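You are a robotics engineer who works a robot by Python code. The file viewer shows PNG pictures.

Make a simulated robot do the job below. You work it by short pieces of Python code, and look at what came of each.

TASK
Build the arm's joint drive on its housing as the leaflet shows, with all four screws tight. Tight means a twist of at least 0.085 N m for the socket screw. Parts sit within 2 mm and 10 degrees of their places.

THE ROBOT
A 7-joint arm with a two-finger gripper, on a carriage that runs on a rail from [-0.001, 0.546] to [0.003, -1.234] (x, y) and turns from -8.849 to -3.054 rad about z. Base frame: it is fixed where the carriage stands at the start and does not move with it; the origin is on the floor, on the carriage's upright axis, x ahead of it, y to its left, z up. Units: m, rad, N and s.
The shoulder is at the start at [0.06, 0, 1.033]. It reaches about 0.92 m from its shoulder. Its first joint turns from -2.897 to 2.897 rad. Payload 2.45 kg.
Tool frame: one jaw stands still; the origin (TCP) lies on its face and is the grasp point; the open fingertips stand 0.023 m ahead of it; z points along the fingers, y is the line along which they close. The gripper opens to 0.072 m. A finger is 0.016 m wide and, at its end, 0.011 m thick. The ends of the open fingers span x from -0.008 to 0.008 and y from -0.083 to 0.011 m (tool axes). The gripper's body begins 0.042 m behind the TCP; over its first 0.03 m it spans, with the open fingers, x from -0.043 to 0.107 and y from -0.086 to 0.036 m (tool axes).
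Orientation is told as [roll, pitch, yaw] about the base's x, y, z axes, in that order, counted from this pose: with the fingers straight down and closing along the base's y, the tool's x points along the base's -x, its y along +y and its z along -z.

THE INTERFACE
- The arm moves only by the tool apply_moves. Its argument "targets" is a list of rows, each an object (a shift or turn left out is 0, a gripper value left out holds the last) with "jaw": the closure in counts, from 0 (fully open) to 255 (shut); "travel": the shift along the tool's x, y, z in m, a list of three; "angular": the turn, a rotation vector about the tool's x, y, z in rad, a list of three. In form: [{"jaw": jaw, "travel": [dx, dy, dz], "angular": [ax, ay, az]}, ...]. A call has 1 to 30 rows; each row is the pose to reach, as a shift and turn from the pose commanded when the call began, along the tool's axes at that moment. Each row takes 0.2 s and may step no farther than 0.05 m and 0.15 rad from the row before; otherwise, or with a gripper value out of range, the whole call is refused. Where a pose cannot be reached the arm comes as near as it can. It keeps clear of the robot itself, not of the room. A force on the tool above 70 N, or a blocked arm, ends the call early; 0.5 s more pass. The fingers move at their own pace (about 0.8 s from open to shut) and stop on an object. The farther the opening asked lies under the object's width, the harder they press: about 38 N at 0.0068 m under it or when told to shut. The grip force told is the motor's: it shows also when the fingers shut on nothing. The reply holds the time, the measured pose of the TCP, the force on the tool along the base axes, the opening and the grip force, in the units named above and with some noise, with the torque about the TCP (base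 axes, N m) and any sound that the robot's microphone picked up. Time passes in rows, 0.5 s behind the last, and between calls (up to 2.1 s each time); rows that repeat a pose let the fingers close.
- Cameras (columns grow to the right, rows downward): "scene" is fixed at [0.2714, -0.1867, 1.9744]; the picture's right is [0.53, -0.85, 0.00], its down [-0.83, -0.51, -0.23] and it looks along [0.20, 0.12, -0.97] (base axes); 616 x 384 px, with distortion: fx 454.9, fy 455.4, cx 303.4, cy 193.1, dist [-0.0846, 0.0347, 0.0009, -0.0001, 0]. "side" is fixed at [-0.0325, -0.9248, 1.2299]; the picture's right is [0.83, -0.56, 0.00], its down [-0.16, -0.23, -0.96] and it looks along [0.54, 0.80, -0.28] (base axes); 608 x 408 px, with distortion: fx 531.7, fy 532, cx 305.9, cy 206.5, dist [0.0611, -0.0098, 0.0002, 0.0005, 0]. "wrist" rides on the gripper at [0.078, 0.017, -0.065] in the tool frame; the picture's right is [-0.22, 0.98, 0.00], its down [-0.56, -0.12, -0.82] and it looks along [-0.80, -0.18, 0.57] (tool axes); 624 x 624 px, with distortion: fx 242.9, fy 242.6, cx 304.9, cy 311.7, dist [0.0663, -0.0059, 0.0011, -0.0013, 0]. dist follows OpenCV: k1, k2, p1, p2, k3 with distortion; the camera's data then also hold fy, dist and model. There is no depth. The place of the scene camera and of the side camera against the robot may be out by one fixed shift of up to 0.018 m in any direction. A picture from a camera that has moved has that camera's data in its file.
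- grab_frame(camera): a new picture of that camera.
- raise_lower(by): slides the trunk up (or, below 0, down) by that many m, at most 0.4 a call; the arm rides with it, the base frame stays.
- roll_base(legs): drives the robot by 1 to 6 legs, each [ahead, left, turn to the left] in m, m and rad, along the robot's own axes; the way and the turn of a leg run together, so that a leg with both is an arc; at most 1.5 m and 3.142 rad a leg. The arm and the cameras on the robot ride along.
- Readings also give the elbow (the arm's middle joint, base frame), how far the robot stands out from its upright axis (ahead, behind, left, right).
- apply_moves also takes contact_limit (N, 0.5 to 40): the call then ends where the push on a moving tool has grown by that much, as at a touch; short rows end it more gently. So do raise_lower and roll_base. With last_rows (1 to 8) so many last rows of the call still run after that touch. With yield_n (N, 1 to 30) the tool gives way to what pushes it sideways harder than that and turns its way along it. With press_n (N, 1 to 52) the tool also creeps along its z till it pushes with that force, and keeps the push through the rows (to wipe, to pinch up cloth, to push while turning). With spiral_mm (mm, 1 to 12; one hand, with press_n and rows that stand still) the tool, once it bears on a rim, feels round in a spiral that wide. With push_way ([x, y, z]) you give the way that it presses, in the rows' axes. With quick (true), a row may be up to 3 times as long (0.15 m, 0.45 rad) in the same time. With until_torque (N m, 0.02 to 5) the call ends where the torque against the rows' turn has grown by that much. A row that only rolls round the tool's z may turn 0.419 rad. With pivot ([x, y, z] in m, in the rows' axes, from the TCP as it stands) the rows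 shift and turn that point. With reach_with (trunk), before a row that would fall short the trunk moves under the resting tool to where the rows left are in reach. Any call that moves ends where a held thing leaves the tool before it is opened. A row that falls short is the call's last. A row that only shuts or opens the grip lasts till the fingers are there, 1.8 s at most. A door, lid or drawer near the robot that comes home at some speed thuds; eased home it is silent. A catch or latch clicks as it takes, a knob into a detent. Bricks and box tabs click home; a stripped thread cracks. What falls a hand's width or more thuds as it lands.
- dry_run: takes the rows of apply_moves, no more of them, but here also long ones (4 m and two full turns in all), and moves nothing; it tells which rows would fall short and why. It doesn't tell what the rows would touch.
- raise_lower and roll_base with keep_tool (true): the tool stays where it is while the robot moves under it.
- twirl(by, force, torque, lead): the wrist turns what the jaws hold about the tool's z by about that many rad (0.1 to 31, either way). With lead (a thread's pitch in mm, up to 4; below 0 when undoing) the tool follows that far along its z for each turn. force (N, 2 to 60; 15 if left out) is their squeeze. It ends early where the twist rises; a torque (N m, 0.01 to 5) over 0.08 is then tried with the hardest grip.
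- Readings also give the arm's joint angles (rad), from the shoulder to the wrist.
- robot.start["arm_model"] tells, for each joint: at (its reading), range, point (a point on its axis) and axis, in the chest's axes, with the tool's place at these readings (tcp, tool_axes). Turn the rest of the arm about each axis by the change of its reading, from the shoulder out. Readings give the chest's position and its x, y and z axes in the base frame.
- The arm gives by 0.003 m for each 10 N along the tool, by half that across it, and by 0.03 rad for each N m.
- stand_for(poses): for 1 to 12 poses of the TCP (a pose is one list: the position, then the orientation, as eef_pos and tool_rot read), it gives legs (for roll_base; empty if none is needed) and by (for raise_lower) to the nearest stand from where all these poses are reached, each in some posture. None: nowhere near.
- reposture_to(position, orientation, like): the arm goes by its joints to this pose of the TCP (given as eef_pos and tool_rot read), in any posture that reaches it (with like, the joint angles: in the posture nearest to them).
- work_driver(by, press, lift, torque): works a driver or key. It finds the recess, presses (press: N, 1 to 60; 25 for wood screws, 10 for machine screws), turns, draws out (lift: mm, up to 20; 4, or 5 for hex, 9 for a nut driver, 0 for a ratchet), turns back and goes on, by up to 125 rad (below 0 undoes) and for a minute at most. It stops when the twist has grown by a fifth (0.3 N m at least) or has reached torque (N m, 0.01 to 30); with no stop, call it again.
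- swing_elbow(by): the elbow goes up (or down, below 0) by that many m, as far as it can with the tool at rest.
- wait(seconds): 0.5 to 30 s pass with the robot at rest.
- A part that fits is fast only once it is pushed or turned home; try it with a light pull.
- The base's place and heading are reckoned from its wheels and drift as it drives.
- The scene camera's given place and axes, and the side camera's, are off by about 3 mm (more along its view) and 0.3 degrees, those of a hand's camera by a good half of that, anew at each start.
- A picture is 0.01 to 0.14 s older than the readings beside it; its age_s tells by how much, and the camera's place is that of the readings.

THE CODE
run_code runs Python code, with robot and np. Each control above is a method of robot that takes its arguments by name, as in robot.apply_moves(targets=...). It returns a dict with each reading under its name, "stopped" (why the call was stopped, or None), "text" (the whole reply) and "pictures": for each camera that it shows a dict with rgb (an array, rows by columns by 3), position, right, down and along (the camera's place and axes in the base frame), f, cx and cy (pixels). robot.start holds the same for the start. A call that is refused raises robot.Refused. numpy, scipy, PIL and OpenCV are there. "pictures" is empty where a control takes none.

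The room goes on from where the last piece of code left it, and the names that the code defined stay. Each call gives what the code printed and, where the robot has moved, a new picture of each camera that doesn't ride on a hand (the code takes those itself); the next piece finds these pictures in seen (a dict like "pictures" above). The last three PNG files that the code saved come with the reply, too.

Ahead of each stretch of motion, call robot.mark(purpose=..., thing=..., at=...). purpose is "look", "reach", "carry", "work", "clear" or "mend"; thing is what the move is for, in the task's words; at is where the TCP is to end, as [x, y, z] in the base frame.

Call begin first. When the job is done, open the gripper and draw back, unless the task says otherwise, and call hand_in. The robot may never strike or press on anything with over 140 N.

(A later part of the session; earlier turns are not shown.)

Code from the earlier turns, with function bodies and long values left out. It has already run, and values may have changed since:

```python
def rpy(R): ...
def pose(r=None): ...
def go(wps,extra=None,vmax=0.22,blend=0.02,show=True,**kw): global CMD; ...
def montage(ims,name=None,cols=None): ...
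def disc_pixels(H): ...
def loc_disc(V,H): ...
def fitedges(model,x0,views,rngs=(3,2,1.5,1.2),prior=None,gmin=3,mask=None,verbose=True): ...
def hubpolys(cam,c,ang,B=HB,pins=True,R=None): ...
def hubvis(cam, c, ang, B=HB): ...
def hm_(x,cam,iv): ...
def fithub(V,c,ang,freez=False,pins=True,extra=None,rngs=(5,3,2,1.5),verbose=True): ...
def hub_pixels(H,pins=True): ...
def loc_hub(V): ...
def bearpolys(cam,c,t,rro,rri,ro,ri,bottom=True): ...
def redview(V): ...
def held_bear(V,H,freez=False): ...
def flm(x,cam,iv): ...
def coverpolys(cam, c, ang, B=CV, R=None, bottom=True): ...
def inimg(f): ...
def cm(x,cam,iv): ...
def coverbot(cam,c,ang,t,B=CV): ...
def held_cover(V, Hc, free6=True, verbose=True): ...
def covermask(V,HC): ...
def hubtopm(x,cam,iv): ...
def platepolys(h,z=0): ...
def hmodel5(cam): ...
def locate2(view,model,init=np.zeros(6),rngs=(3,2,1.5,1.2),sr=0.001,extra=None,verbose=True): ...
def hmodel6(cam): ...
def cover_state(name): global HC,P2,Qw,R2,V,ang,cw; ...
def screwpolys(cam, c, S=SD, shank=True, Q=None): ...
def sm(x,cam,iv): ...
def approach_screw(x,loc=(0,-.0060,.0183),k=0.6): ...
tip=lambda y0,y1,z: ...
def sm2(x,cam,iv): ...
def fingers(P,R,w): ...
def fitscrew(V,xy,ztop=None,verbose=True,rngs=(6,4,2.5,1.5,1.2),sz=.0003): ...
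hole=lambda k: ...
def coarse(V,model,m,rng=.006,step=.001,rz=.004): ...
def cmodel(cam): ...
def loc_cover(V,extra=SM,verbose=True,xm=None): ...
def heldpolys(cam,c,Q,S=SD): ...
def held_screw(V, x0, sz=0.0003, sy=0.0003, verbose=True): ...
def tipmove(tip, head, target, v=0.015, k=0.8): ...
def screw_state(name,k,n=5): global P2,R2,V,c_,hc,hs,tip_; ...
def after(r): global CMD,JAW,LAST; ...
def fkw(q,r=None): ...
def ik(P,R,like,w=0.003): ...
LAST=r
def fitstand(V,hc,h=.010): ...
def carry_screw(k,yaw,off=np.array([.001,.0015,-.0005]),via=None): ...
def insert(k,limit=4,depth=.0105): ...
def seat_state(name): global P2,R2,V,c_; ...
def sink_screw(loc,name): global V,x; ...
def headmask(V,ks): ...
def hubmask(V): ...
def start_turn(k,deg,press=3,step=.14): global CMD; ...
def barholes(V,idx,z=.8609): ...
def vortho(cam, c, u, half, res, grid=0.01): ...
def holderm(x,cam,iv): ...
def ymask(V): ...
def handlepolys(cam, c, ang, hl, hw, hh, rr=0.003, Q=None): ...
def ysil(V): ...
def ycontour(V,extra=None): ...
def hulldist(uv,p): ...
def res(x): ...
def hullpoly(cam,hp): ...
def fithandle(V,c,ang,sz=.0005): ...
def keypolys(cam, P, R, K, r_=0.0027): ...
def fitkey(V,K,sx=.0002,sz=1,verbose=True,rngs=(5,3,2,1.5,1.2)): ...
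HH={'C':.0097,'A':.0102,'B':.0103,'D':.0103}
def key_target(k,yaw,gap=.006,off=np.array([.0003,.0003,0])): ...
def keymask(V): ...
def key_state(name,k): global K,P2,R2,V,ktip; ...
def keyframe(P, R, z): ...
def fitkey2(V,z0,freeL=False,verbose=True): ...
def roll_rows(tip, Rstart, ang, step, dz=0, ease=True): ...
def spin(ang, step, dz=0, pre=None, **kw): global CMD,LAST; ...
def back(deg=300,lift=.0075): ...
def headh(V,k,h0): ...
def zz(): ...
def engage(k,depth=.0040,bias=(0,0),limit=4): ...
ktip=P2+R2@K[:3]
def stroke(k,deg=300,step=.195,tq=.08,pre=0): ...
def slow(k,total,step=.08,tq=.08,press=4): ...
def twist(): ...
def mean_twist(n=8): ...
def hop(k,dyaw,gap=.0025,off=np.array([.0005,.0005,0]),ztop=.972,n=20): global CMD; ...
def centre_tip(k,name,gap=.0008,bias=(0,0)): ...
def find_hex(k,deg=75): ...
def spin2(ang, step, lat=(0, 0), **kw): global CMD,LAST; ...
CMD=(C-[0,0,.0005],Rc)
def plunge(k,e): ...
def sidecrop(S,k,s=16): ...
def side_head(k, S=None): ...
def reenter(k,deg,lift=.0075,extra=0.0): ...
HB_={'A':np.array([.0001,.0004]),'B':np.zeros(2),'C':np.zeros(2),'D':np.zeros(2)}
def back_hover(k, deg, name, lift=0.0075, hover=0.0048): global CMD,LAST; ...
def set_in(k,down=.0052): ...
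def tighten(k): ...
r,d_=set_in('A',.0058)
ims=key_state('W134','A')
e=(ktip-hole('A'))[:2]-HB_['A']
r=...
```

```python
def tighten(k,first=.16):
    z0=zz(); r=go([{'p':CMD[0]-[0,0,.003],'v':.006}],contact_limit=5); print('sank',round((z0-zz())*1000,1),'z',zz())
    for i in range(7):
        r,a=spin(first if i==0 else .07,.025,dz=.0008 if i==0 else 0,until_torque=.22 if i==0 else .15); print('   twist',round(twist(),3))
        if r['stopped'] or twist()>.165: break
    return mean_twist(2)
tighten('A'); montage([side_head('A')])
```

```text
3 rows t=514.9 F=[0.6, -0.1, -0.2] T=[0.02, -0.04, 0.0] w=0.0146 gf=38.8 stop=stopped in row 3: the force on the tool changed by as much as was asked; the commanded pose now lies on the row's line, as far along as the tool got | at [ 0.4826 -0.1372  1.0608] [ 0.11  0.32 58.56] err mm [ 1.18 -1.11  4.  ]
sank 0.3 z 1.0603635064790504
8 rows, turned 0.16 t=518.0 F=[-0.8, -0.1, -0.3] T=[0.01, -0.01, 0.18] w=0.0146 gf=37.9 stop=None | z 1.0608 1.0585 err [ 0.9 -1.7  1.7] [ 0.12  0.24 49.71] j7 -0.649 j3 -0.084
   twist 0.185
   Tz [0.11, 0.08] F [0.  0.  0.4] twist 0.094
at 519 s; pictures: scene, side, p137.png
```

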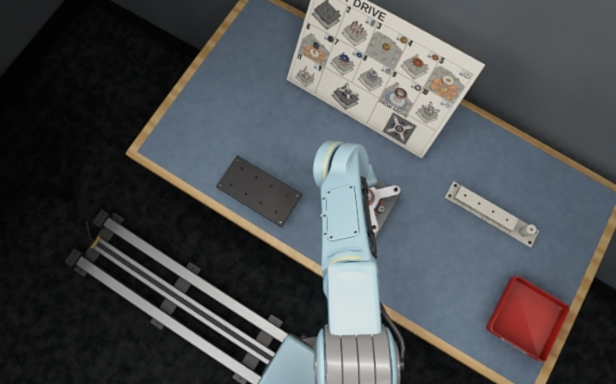

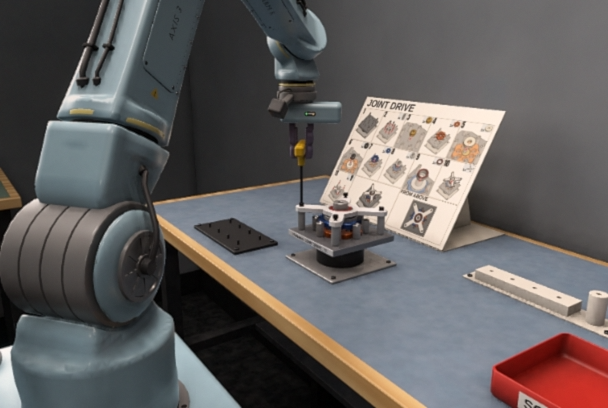

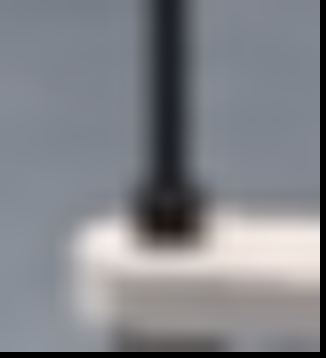

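```python
r,a=spin(.08,.025,dz=.0003,until_torque=.18); print('   twist',round(twist(),3)); mean_twist(2)
```

```text
5 rows, turned 0.08 t=520.4 F=[-1.7, -1.3, -1.0] T=[-0.03, 0.07, 0.14] w=0.0146 gf=37.5 stop=None | z 1.0605 1.0595 err [ 2.1 -1.6  1.7] [ 0.26  0.56 45.22] j7 -0.585 j3 -0.101
   twist 0.156
   Tz [0.13, 0.17] F [-2.  -1.   0.1] twist 0.167
at 521 s; pictures: scene, side
```

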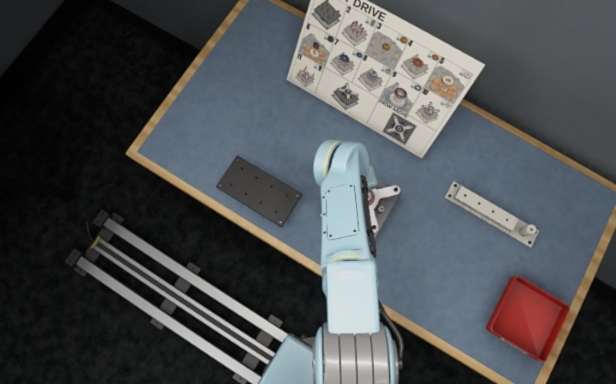

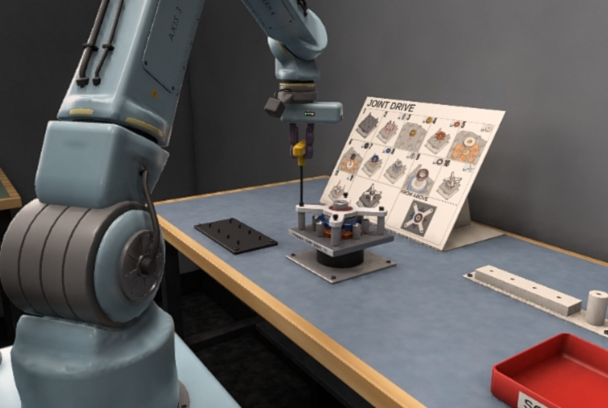

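```python
HH['A']=.0063; HH['D']=.0103
r=hop('D',160-rpy(CMD[1])[2],gap=.0022,off=np.array([.0008,0,0]),ztop=.969,n=12)
ims=key_state('W135','D'); montage(ims+[side_head('D'),side_head('A')])
```

```text
18 t=525.3 F=[-0.1, 0.7, -0.2] T=[-0.01, -0.02, 0.01] w=0.0146 gf=38.2 stop=None [ 0.5  0.5 -0.2] [  0.32  -0.21 160.04] [-0.283, 0.684, 0.337, 1.272, -0.644, 1.457, -2.583]
coarse [[3.0, 1.0, 0.0], [3.0, 1.0, 1.0], [4.0, 1.0, 2.0]] [6.45 6.41 6.41]
fit [ 0.0019  0.0006 -0.0008 -0.001  -0.     -0.0027] n 145 med px 0.15
key fit [  1.9  -7.2 110.1  -0.   -1.7] | tip - hole [ 1.02  0.49 11.42] | true-fk [ 1.9  0.6 -0.8] [  0.38  -0.19 159.88]
at 525 s; pictures: scene, side, p138.png
```

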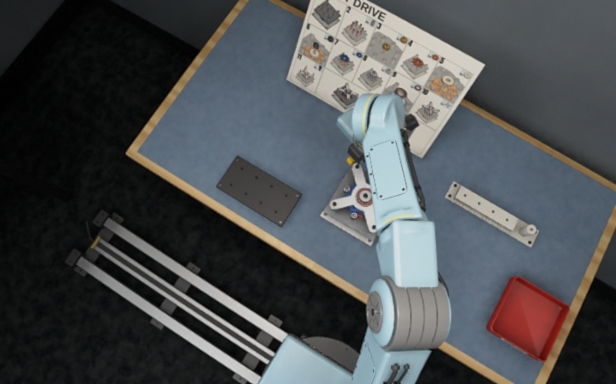

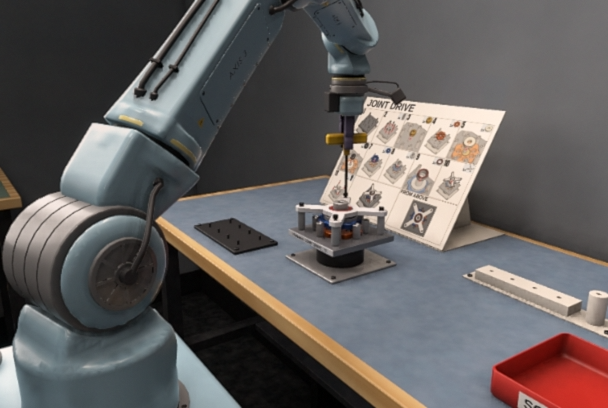

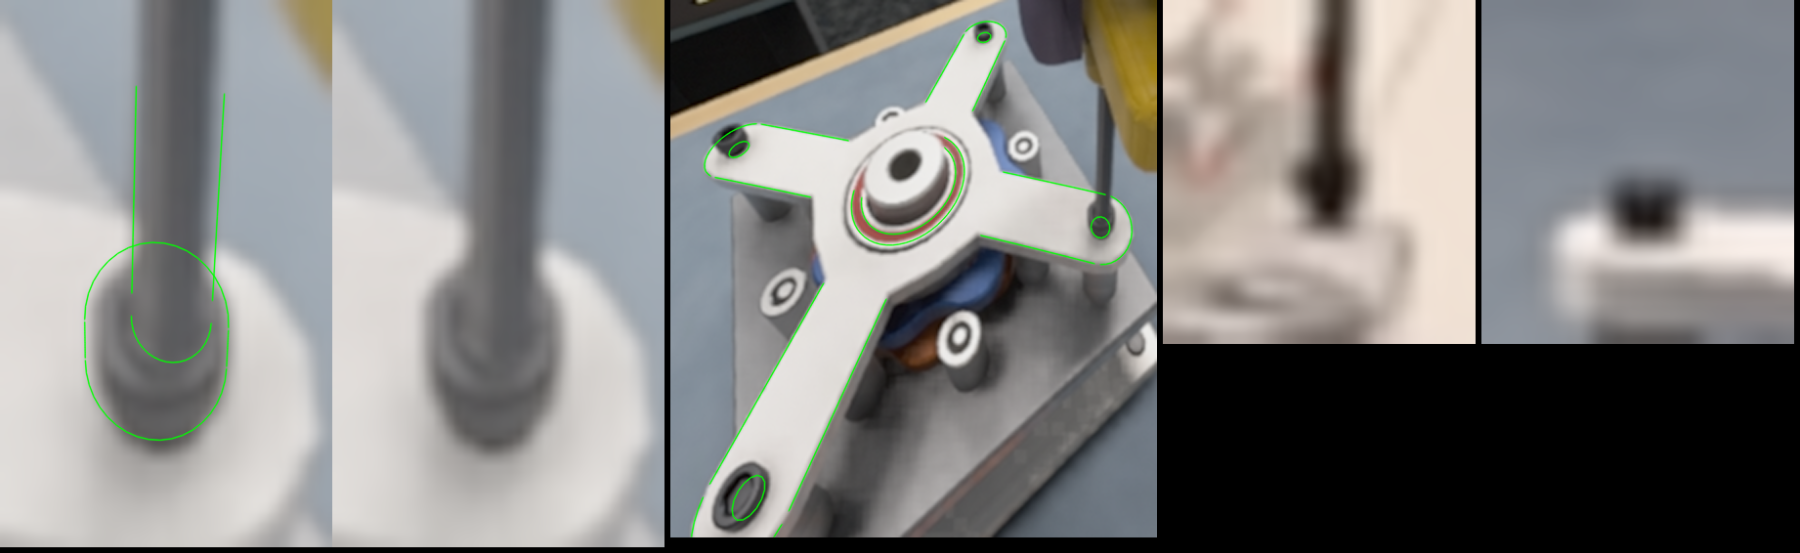

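```python
HB_['D']=np.array([.0003,.0002])
def depth(k): return 1.0552+HH[k]-zz()
robot.mark(purpose='work',thing='socket screw',at=(pose()[0]-[0,0,.008]).round(4).tolist())
r,d_=set_in('D',.0048); print('depth',depth('D')*1000)
ims=key_state('W136','D'); montage([ims[0],side_head('D')])
```

```text
3 rows t=526.5 F=[-0.2, 0.4, 0.0] T=[0.1, 0.06, 0.02] w=0.0146 gf=38.0 stop=stopped in row 3: the force on the tool changed by as much as was asked; the commanded pose now lies on the row's line, as far along as the tool got | at [ 0.5883 -0.1478  1.0669] [  0.19  -0.22 160.05] err mm [0.43 0.7  3.95]
went down mm 1.0
depth -0.6304867691269145
coarse [[2.0, 0.0, -2.0], [3.0, 0.0, 0.0], [3.0, 0.0, -1.0]] [6.68 6.68 6.58]
fit [ 0.0019  0.0001 -0.0018 -0.0006  0.0007 -0.0031] n 146 med px 0.14
key fit [  1.8  -7.3 110.1  -0.   -2.2] | tip - hole [0.36 0.28 9.86] | true-fk [ 1.9  0.1 -1.8] [  0.24  -0.24 159.88]
at 527 s; pictures: scene, side, p139.png
```

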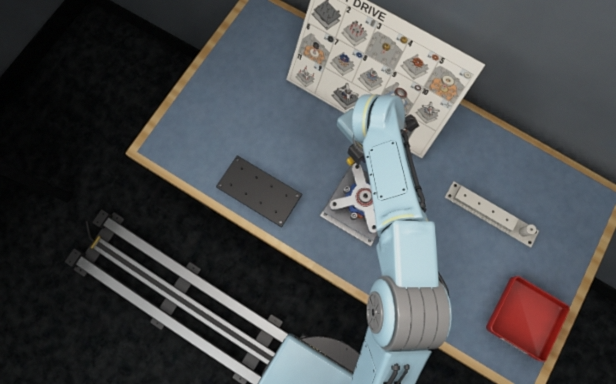

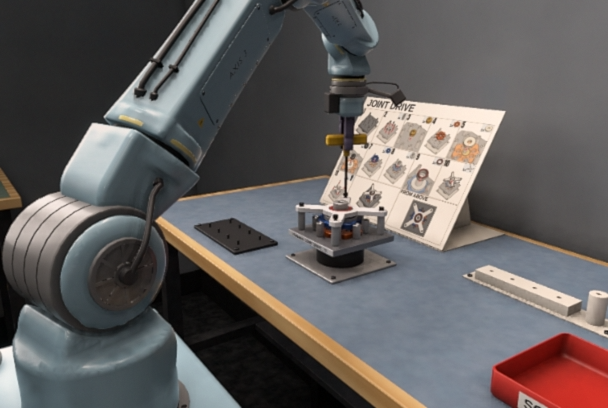

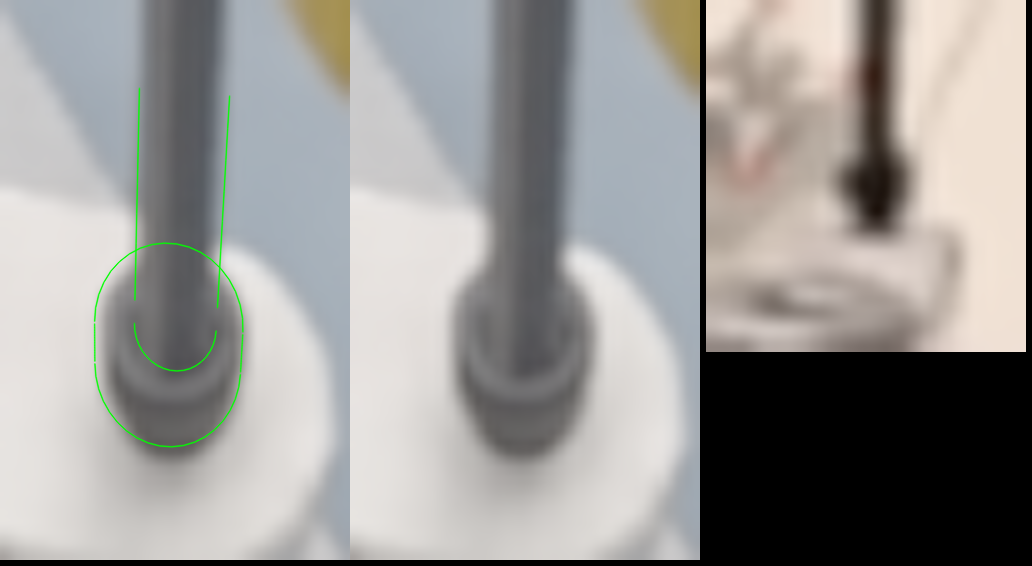

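```python
NV=[137]
def nv(): NV[0]+=1; return 'W%d'%NV[0]
def cycle(k,deg,pre):
    r,a=stroke(k,deg,step=.205,pre=pre); dep=depth(k); print('  head',round(HH[k]*1000,2),'depth',round(dep*1000,1))
    if r['stopped']: return None
    nxt=300 if dep>.0015 else 315
    hv=(1.0552+HH[k]+.0020)-zz()+max(LAST['ft_force'][2],0)*.0003+.0005
    ims=back_hover(k,nxt,nv(),lift=hv+.0027,hover=hv); print('  hover gap',round(-depth(k)*1000,1))
    r,d_=set_in(k,-depth(k)+.0036); dep=depth(k); print('  depth',round(dep*1000,1))
    ims+=key_state(nv(),k); e=(ktip-hole(k))[:2]-HB_[k]; print('  off mm',(e*1000).round(2))
    return nxt,r,dep,e,[ims[0],ims[2],side_head(k)]
o=cycle('D',315,.0023); montage(o[4])
```

```text
29 rows, turned 5.498 t=532.7 F=[-1.4, 1.6, 0.3] T=[0.14, 0.13, 0.01] w=0.0146 gf=37.4 stop=None | z 1.0636 1.0612 err [ 0.8 -0.7 -0.4] [  -0.11   -0.35 -154.67] j7 2.183 j3 -1.028
  head 9.42 depth 2.2
t=537.9 F=[-0.4, -0.5, -0.5] T=[0.04, -0.02, -0.03] w=0.0146 gf=38.1 stop=None z 1.0677275316092207 [  0.09  -0.06 145.34] j7 -2.334
coarse [[2.0, 1.0, 0.0], [1.0, 1.0, -2.0], [1.0, 1.0, -1.0]] [6.59 6.55 6.37]
fit [ 0.0009  0.0012 -0.0017 -0.0009  0.0009 -0.0025] n 128 med px 0.17
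key fit [  1.7  -7.3 110.1  -0.   -2.5] | tip - hole [ 0.25 -0.28 12.06] | true-fk [ 0.9  1.2 -1.7] [  0.16  -0.07 145.2 ]
  hover gap 3.1
4 rows t=539.0 F=[0.6, 0.4, 2.2] T=[0.07, 0.0, 0.01] w=0.0146 gf=37.8 stop=None | at [ 0.5869 -0.1481  1.0635] [  0.12  -0.09 145.19] err mm [ 0.5  -1.24  1.38]
went down mm 4.5
  depth 1.4
coarse [[2.0, 2.0, -1.0], [2.0, 1.0, 0.0], [3.0, 1.0, 1.0]] [6.4  6.34 6.33]
fit [ 0.0012  0.0014 -0.0012  0.0005  0.0003 -0.002 ] n 128 med px 0.14
key fit [  1.1  -7.6 110.1  -0.   -5.3] | tip - hole [0.33 0.31 7.01] | true-fk [ 1.2  1.3 -1.2] [  0.11  -0.12 145.07]
  off mm [0.03 0.11]
at 539 s; pictures: scene, side, p140.png
```

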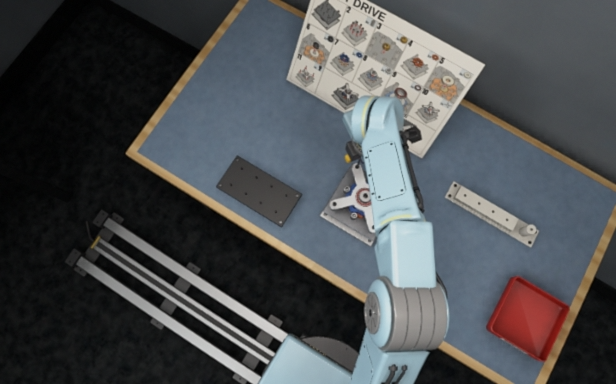

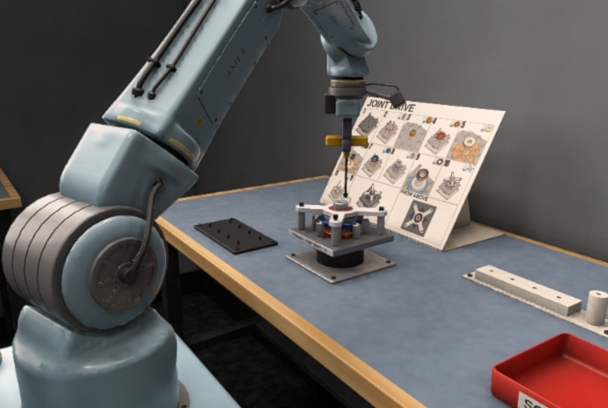

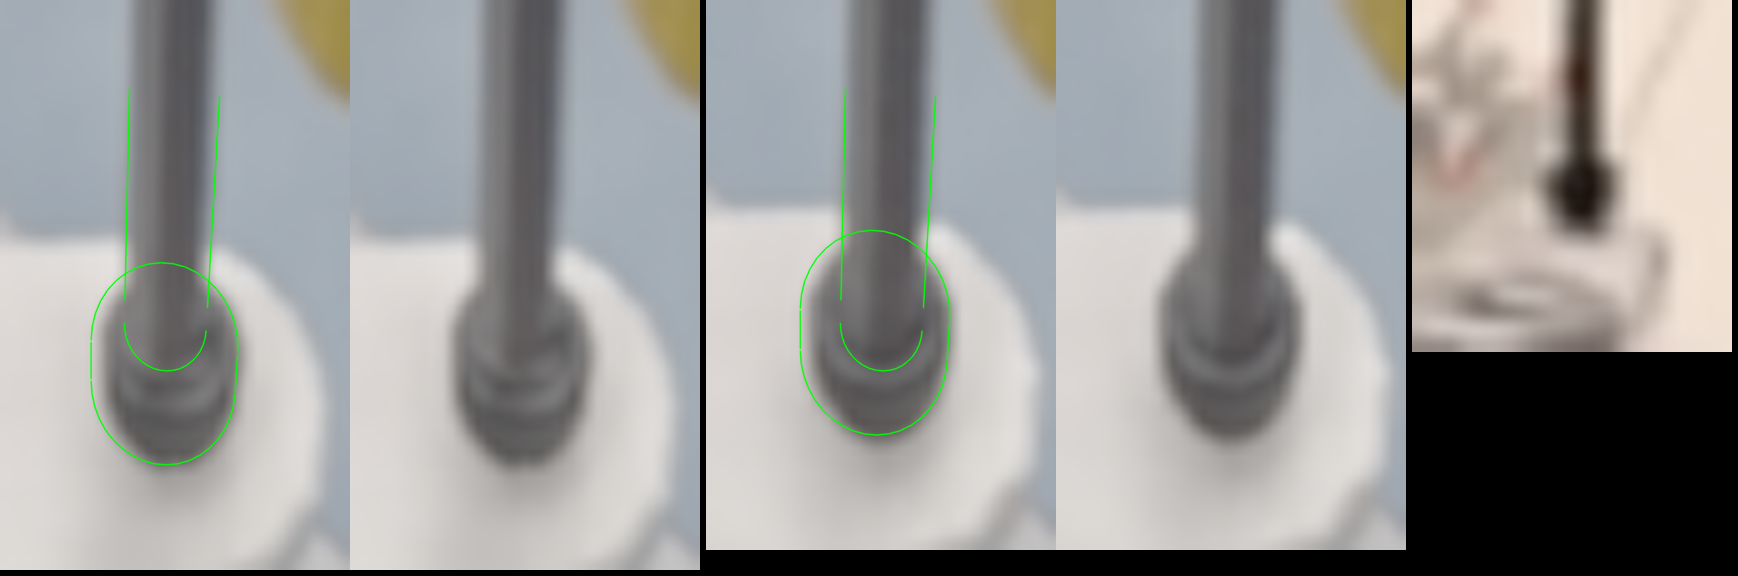

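```python
ZO={'A':0,'B':-.0002,'C':-.0003,'D':.0009}
def depth(k): return 1.0552+ZO[k]+HH[k]-zz()
def cycle(k,deg,pre):
    r,a=stroke(k,deg,step=.205,pre=pre); dep=depth(k); print('  head',round(HH[k]*1000,2),'depth',round(dep*1000,1))
    if r['stopped']: return None
    nxt=300 if (dep>.0012 or LAST['ft_force'][2]<2) else 315
    hv=dep+.0016+max(LAST['ft_force'][2],0)*.0003
    ims=back_hover(k,nxt,nv(),lift=hv+.0029,hover=hv); print('  hover gap',round(-depth(k)*1000,1))
    r,d_=set_in(k,-depth(k)+.0033); dep=depth(k); print('  depth',round(dep*1000,1))
    ims+=key_state(nv(),k); e=(ktip-hole(k))[:2]-HB_[k]; print('  off mm',(e*1000).round(2))
    return nxt,r,dep,e,[ims[2],side_head(k)]
def run_down(k,deg,pre):
    ims=[]
    while HH[k]-deg/360*.001>.0067:
        o=cycle(k,deg,pre)
        if o is None: print('twist stop'); break
        deg,r,dep,e,im=o; ims+=im; pre=(.0008 if dep>.0012 else .0022) if r['stopped'] else .0002
        if np.linalg.norm(e)>.0009 or dep<-.0012: print('not in'); break
    if ims: montage(ims,cols=4)
    return deg,pre
deg,pre=run_down('D',300,.0002); print(HH)
```

```text
28 rows, turned 5.236 t=545.1 F=[-1.7, -0.6, 4.1] T=[-0.02, 0.19, 0.06] w=0.0146 gf=38.1 stop=None | z 1.0627 1.0612 err [ 0.4 -0.5  1.6] [   0.25   -0.41 -155.27] j7 2.182 j3 -1.051
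  head 8.59 depth 2.8
t=550.3 F=[0.4, 0.5, 0.0] T=[0.02, 0.0, 0.0] w=0.0146 gf=37.9 stop=None z 1.0657915276932999 [  0.24   0.02 145.18] j7 -2.325
coarse [[2.0, 1.0, 0.0], [1.0, 1.0, -2.0], [2.0, 1.0, -1.0]] [6.59 6.53 6.49]
fit [ 0.0011  0.0007 -0.0014 -0.0006  0.0006 -0.0029] n 130 med px 0.13
key fit [  1.   -7.6 110.1  -0.   -5.2] | tip - hole [ 0.86 -0.59 10.14] | true-fk [ 1.1  0.7 -1.4] [  0.29   0.02 145.01]
  hover gap 1.1
3 rows t=551.1 F=[-0.4, -0.7, -0.6] T=[-0.01, -0.02, 0.0] w=0.0146 gf=38.2 stop=None | at [ 0.5867 -0.1468  1.0623] [  0.38  -0.04 145.22] err mm [ 0.72 -0.59  0.05]
went down mm 3.8
  depth 2.7
coarse [[2.0, 1.0, -1.0], [3.0, 1.0, 1.0], [2.0, 1.0, 0.0]] [6.54 6.53 6.39]
fit [ 0.0017  0.0006 -0.0008 -0.0005 -0.0002 -0.0045] n 126 med px 0.13
key fit [  1.2  -7.5 110.1  -0.   -4.2] | tip - hole [0.37 0.32 6.25] | true-fk [ 1.7  0.6 -0.8] [  0.39  -0.01 144.96]
  off mm [0.07 0.12]
28 rows, turned 5.236 t=558.0 F=[0.2, -1.5, 0.6] T=[-0.17, -0.01, 0.01] w=0.0146 gf=37.5 stop=None | z 1.0605 1.06 err [ 0.2 -0.8 -0.7] [   0.26   -0.28 -155.06] j7 2.182 j3 -1.051
  head 7.76 depth 3.6
t=563.1 F=[0.0, 1.0, -0.6] T=[-0.02, 0.01, -0.01] w=0.0146 gf=38.4 stop=None z 1.06602338191209 [  0.34   0.08 145.21] j7 -2.323
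coarse [[3.0, 0.0, 2.0], [4.0, 0.0, 4.0], [3.0, 1.0, 2.0]] [6.34 6.26 6.26]
fit [ 0.0019  0.0004  0.0004 -0.0013  0.0003 -0.0045] n 130 med px 0.14
key fit [  2.   -7.3 110.1  -0.   -2.2] | tip - hole [ 0.79  0.46 10.98] | true-fk [1.9 0.4 0.4] [  0.4    0.11 144.95]
  hover gap 2.2
4 rows t=564.3 F=[1.5, 0.5, 0.7] T=[0.04, -0.09, -0.03] w=0.0146 gf=38.0 stop=None | at [ 0.5861 -0.1474  1.0603] [  0.14   0.07 145.  ] err mm [ 0.48 -0.97 -0.83]
went down mm 5.6
  depth 3.5
coarse [[3.0, 1.0, 2.0], [3.0, 1.0, 1.0], [2.0, 1.0, 0.0]] [6.63 6.6  6.58]
fit [ 0.0019  0.0008  0.0004 -0.     -0.0005 -0.0021] n 125 med px 0.15
key fit [  1.1  -7.6 110.1  -0.   -4.5] | tip - hole [0.46 0.22 5.53] | true-fk [1.9 0.8 0.5] [  0.12   0.1  144.88]
  off mm [0.16 0.02]
28 rows, turned 5.236 t=571.1 F=[-0.2, -0.6, 3.3] T=[-0.02, -0.03, 0.01] w=0.0146 gf=37.4 stop=None | z 1.0599 1.059 err [-0.  -0.5 -0.2] [   0.18    0.23 -154.92] j7 2.187 j3 -1.045
  head 6.92 depth 3.6
t=576.2 F=[-0.3, 0.1, 0.6] T=[-0.04, 0.0, -0.01] w=0.0146 gf=37.8 stop=None z 1.0645345265502262 [  0.22  -0.05 145.34] j7 -2.332
coarse [[3.0, 1.0, 3.0], [2.0, 2.0, 1.0], [2.0, 1.0, 1.0]] [6.53 6.5  6.49]
fit [ 0.0014  0.0013  0.0008 -0.0006 -0.0005 -0.0036] n 127 med px 0.15
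key fit [  1.8  -7.2 110.1   0.   -2.7] | tip - hole [0.35 0.39 9.35] | true-fk [1.4 1.3 0.8] [  0.23  -0.01 145.13]
  hover gap 1.5
3 rows t=577.6 F=[2.4, -0.2, 0.1] T=[-0.04, -0.17, 0.01] w=0.0146 gf=38.3 stop=stopped in row 3: the force on the tool changed by as much as was asked; the commanded pose now lies on the row's line, as far along as the tool got | at [ 0.5857 -0.1482  1.0611] [ -0.18   0.62 145.13] err mm [ 0.13 -1.78 -0.31]
went down mm 3.0
  depth 1.5
coarse [[2.0, 2.0, 2.0], [1.0, 2.0, 0.0], [2.0, 2.0, 1.0]] [6.66 6.58 6.52]
fit [ 0.0011  0.0017  0.0008  0.0003 -0.0005 -0.0025] n 127 med px 0.14
key fit [  1.9  -7.2 110.1  -0.   -1.5] | tip - hole [0.54 0.21 6.75] | true-fk [1.1 1.7 0.8] [ -0.21   0.63 144.98]
  off mm [0.24 0.01]
{'C': 0.0062, 'A': 0.0063, 'B': 0.0103, 'D': np.float64(0.006924999999999999)}
at 578 s; pictures: scene, side, p141.png
```

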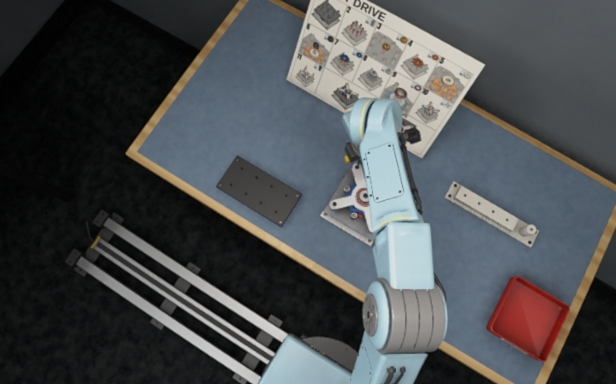

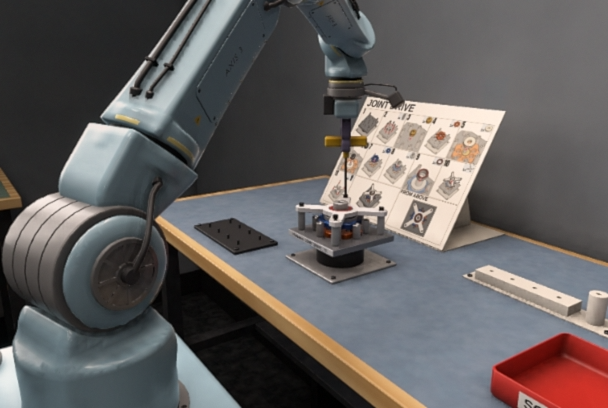

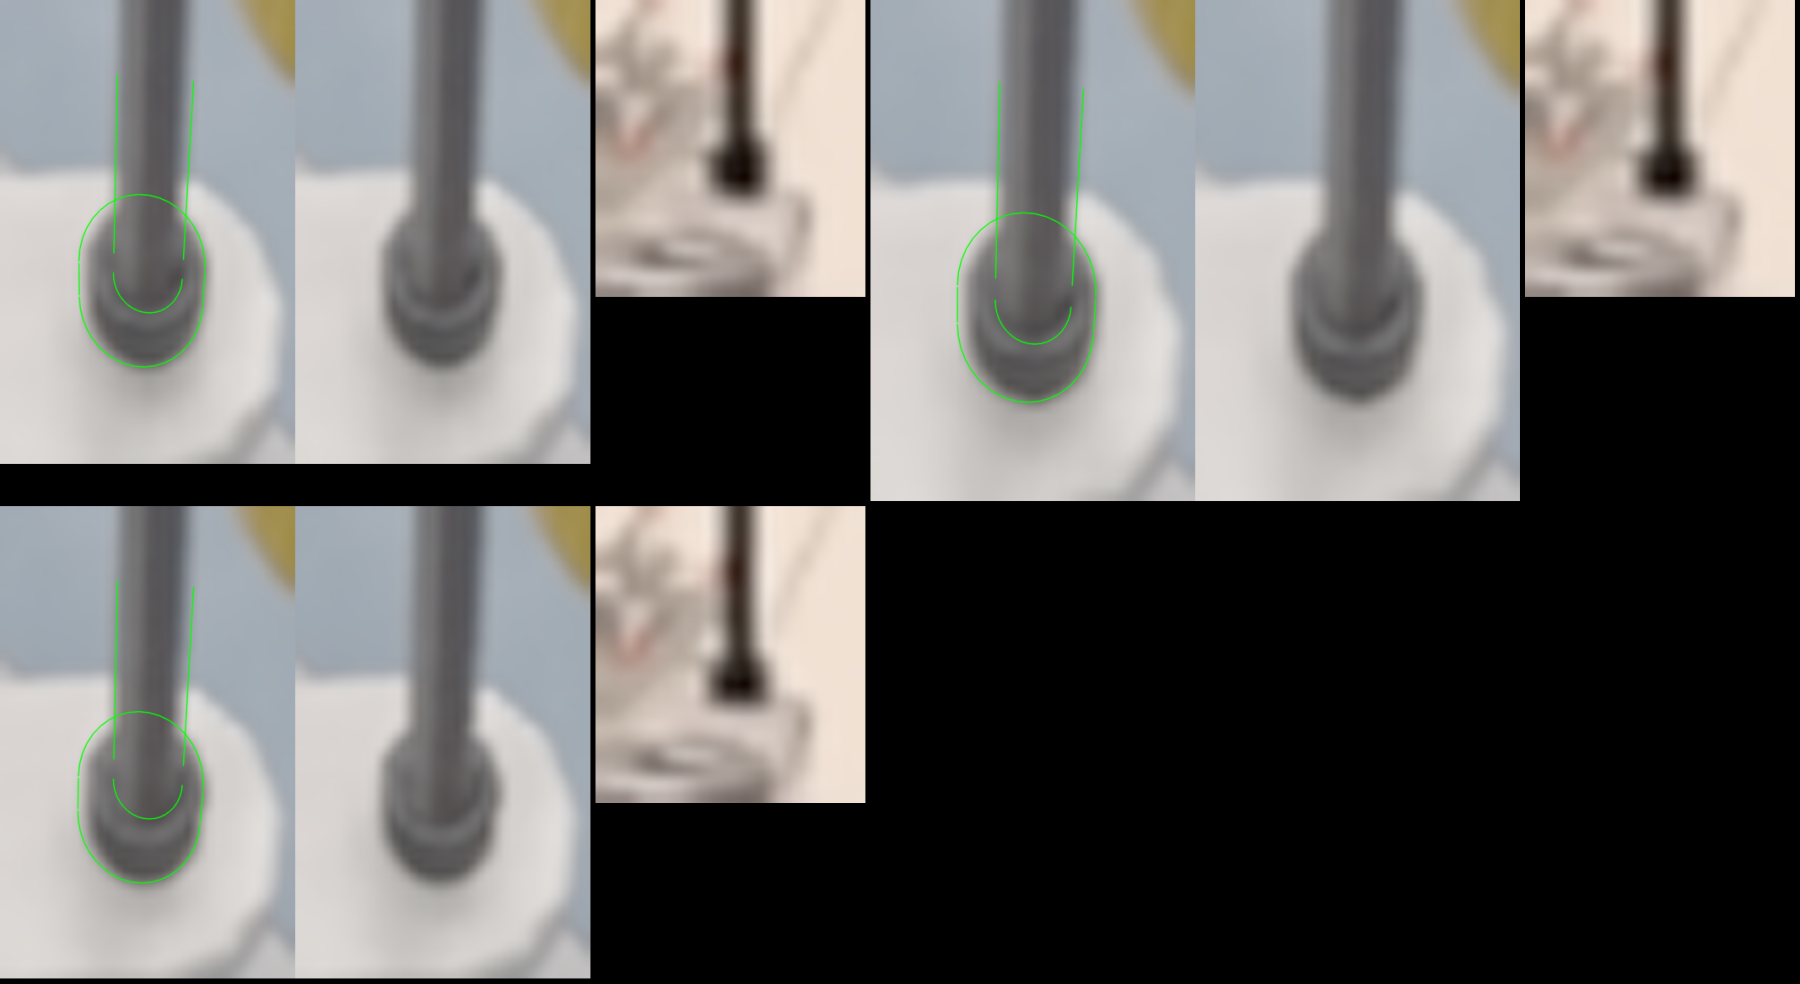

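```python
r,a=spin2(2.6,.092,lat=(.0009,0),press_n=5,until_torque=.08); HH['D']-=a/2/np.pi*.001
if not r['stopped']: r,done=slow('D',2.6,step=.092,press=5)
print(r['stopped'],HH['D'],depth('D')*1000); montage([side_head('D')])
```

```text
30 rows, turned 2.094 t=583.1 F=[0.5, -0.3, -0.2] T=[-0.03, 0.01, 0.01] w=0.0146 gf=38.4 stop=stopped in row 25: the torque grew by the amount asked; the commanded pose is now the measured one | z 1.0591 1.0582 err [0. 0. 0.] [-0.46 -0.02 25.04] j7 -0.422 j3 -0.161
stopped in row 25: the torque grew by the amount asked; the commanded pose is now the measured one 0.006591774162797114 4.065045636539644
at 583 s; pictures: scene, side, p142.png
```

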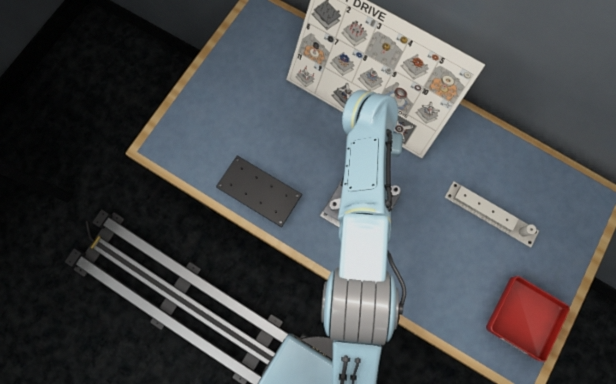

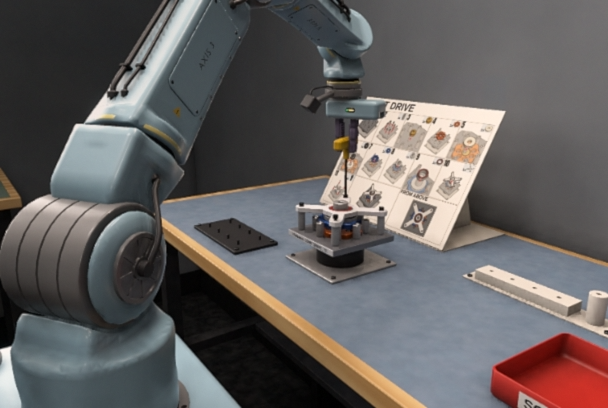

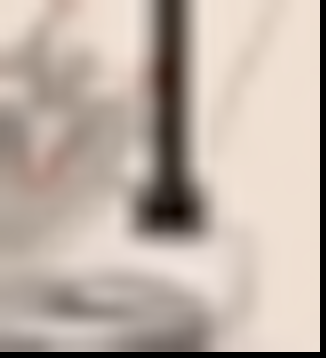

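```python
def tighten(k):
    r,a=spin(.25,.03,dz=.0008,until_torque=.25); t=[twist()]; print('   twist',round(t[0],3)); t2=mean_twist(2)
    for i in range(3):
        if t2>.125: break
        r,a=spin(.07,.025,until_torque=.18); print('   twist',round(twist(),3)); t2=mean_twist(2)
    return t2
tighten('D')
```

```text
10 rows, turned 0.25 t=587.0 F=[-0.5, -0.3, 2.0] T=[-0.07, 0.05, 0.17] w=0.0146 gf=37.4 stop=None | z 1.059 1.0584 err [-0.3  0.4  0.8] [-0.27 -0.04 11.  ] j7 -0.209 j3 -0.216
   twist 0.174
   Tz [0.17, 0.15] F [-0.4 -0.8  2.7] twist 0.164
at 588 s; pictures: scene, side
```

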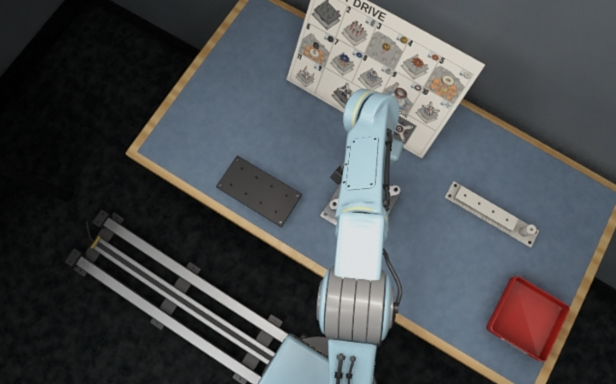

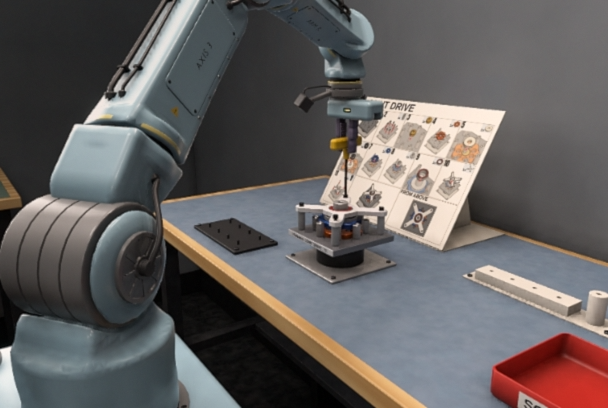

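```python
HH['D']=.0063; HH['B']=.0103
r=hop('B',152-rpy(CMD[1])[2],gap=.0025,off=np.array([.0008,.0003,0]),ztop=.972,n=14)
ims=key_state(nv(),'B'); montage(ims+[side_head('B'),side_head('D')])
```

```text
20 t=592.2 F=[0.5, 0.8, -1.0] T=[0.02, 0.0, -0.02] w=0.0146 gf=37.9 stop=None [ 0.7 -0.7 -0.3] [ -0.09  -0.03 151.95] [-0.098, 0.347, 0.347, 1.845, -0.449, 1.14, -2.454]
coarse [[1.0, 1.0, 1.0], [1.0, 2.0, 0.0], [1.0, 1.0, 2.0]] [6.89 6.82 6.79]
fit [ 0.0006  0.0017  0.0006 -0.0007 -0.0013 -0.0018] n 129 med px 0.17
key fit [  2.   -7.1 110.1  -0.    0.3] | tip - hole [ 0.67  0.83 13.12] | true-fk [0.6 1.7 0.6] [ -0.09   0.05 151.84]
at 592 s; pictures: scene, side, p143.png
```

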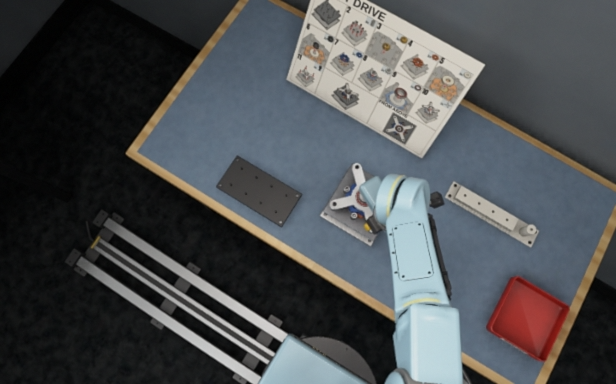

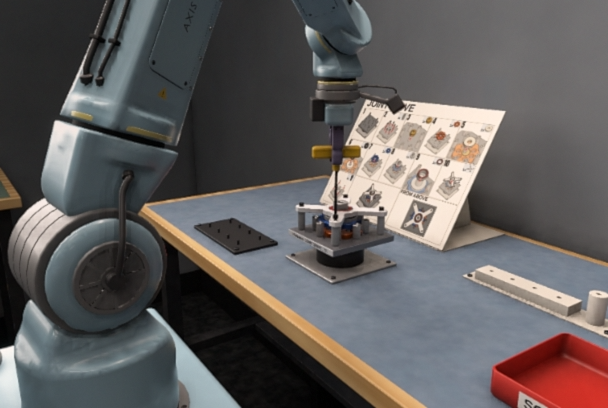

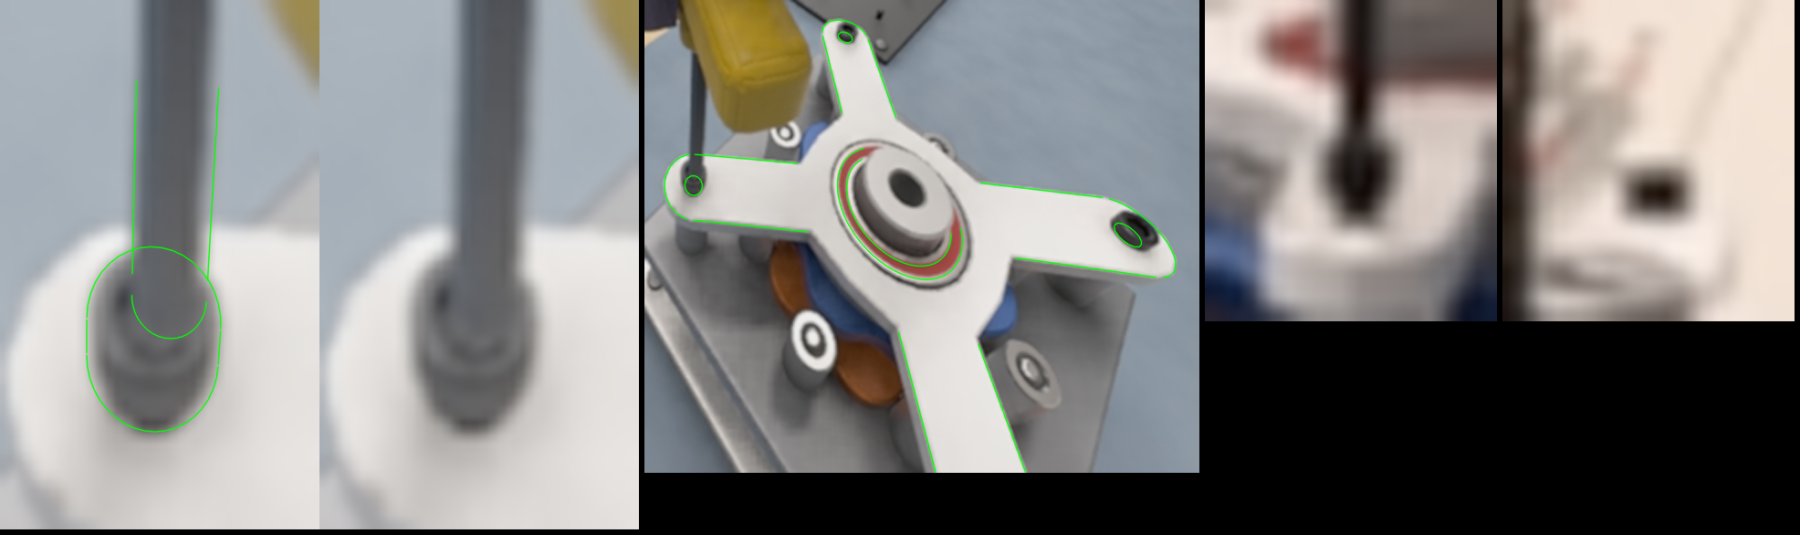

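```python
HB_['B']=np.array([.0002,.0002])
robot.mark(purpose='work',thing='socket screw',at=(pose()[0]-[0,0,.009]).round(4).tolist())
r,d_=set_in('B',.0062); print('depth',depth('B')*1000)
ims=key_state(nv(),'B'); montage([ims[0],side_head('B')])
```

```text
4 rows t=593.6 F=[1.6, -0.5, 1.2] T=[-0.09, -0.06, 0.0] w=0.0146 gf=37.2 stop=stopped in row 4: the force on the tool changed by as much as was asked; the commanded pose now lies on the row's line, as far along as the tool got | at [ 0.4837 -0.253   1.0657] [ -0.12   0.15 151.96] err mm [ 0.25 -0.26  3.87]
went down mm 1.6
depth -0.5430793451406402
coarse [[1.0, 1.0, 1.0], [1.0, 0.0, 3.0], [1.0, 2.0, 0.0]] [6.83 6.67 6.62]
fit [ 0.0001  0.0015  0.0006 -0.0001 -0.0018 -0.0025] n 131 med px 0.16
key fit [  2.4  -7.  110.1  -0.    0.8] | tip - hole [-0.24  0.44 11.06] | true-fk [0.1 1.5 0.6] [ -0.16   0.25 151.82]
at 594 s; pictures: scene, side, p144.png
```

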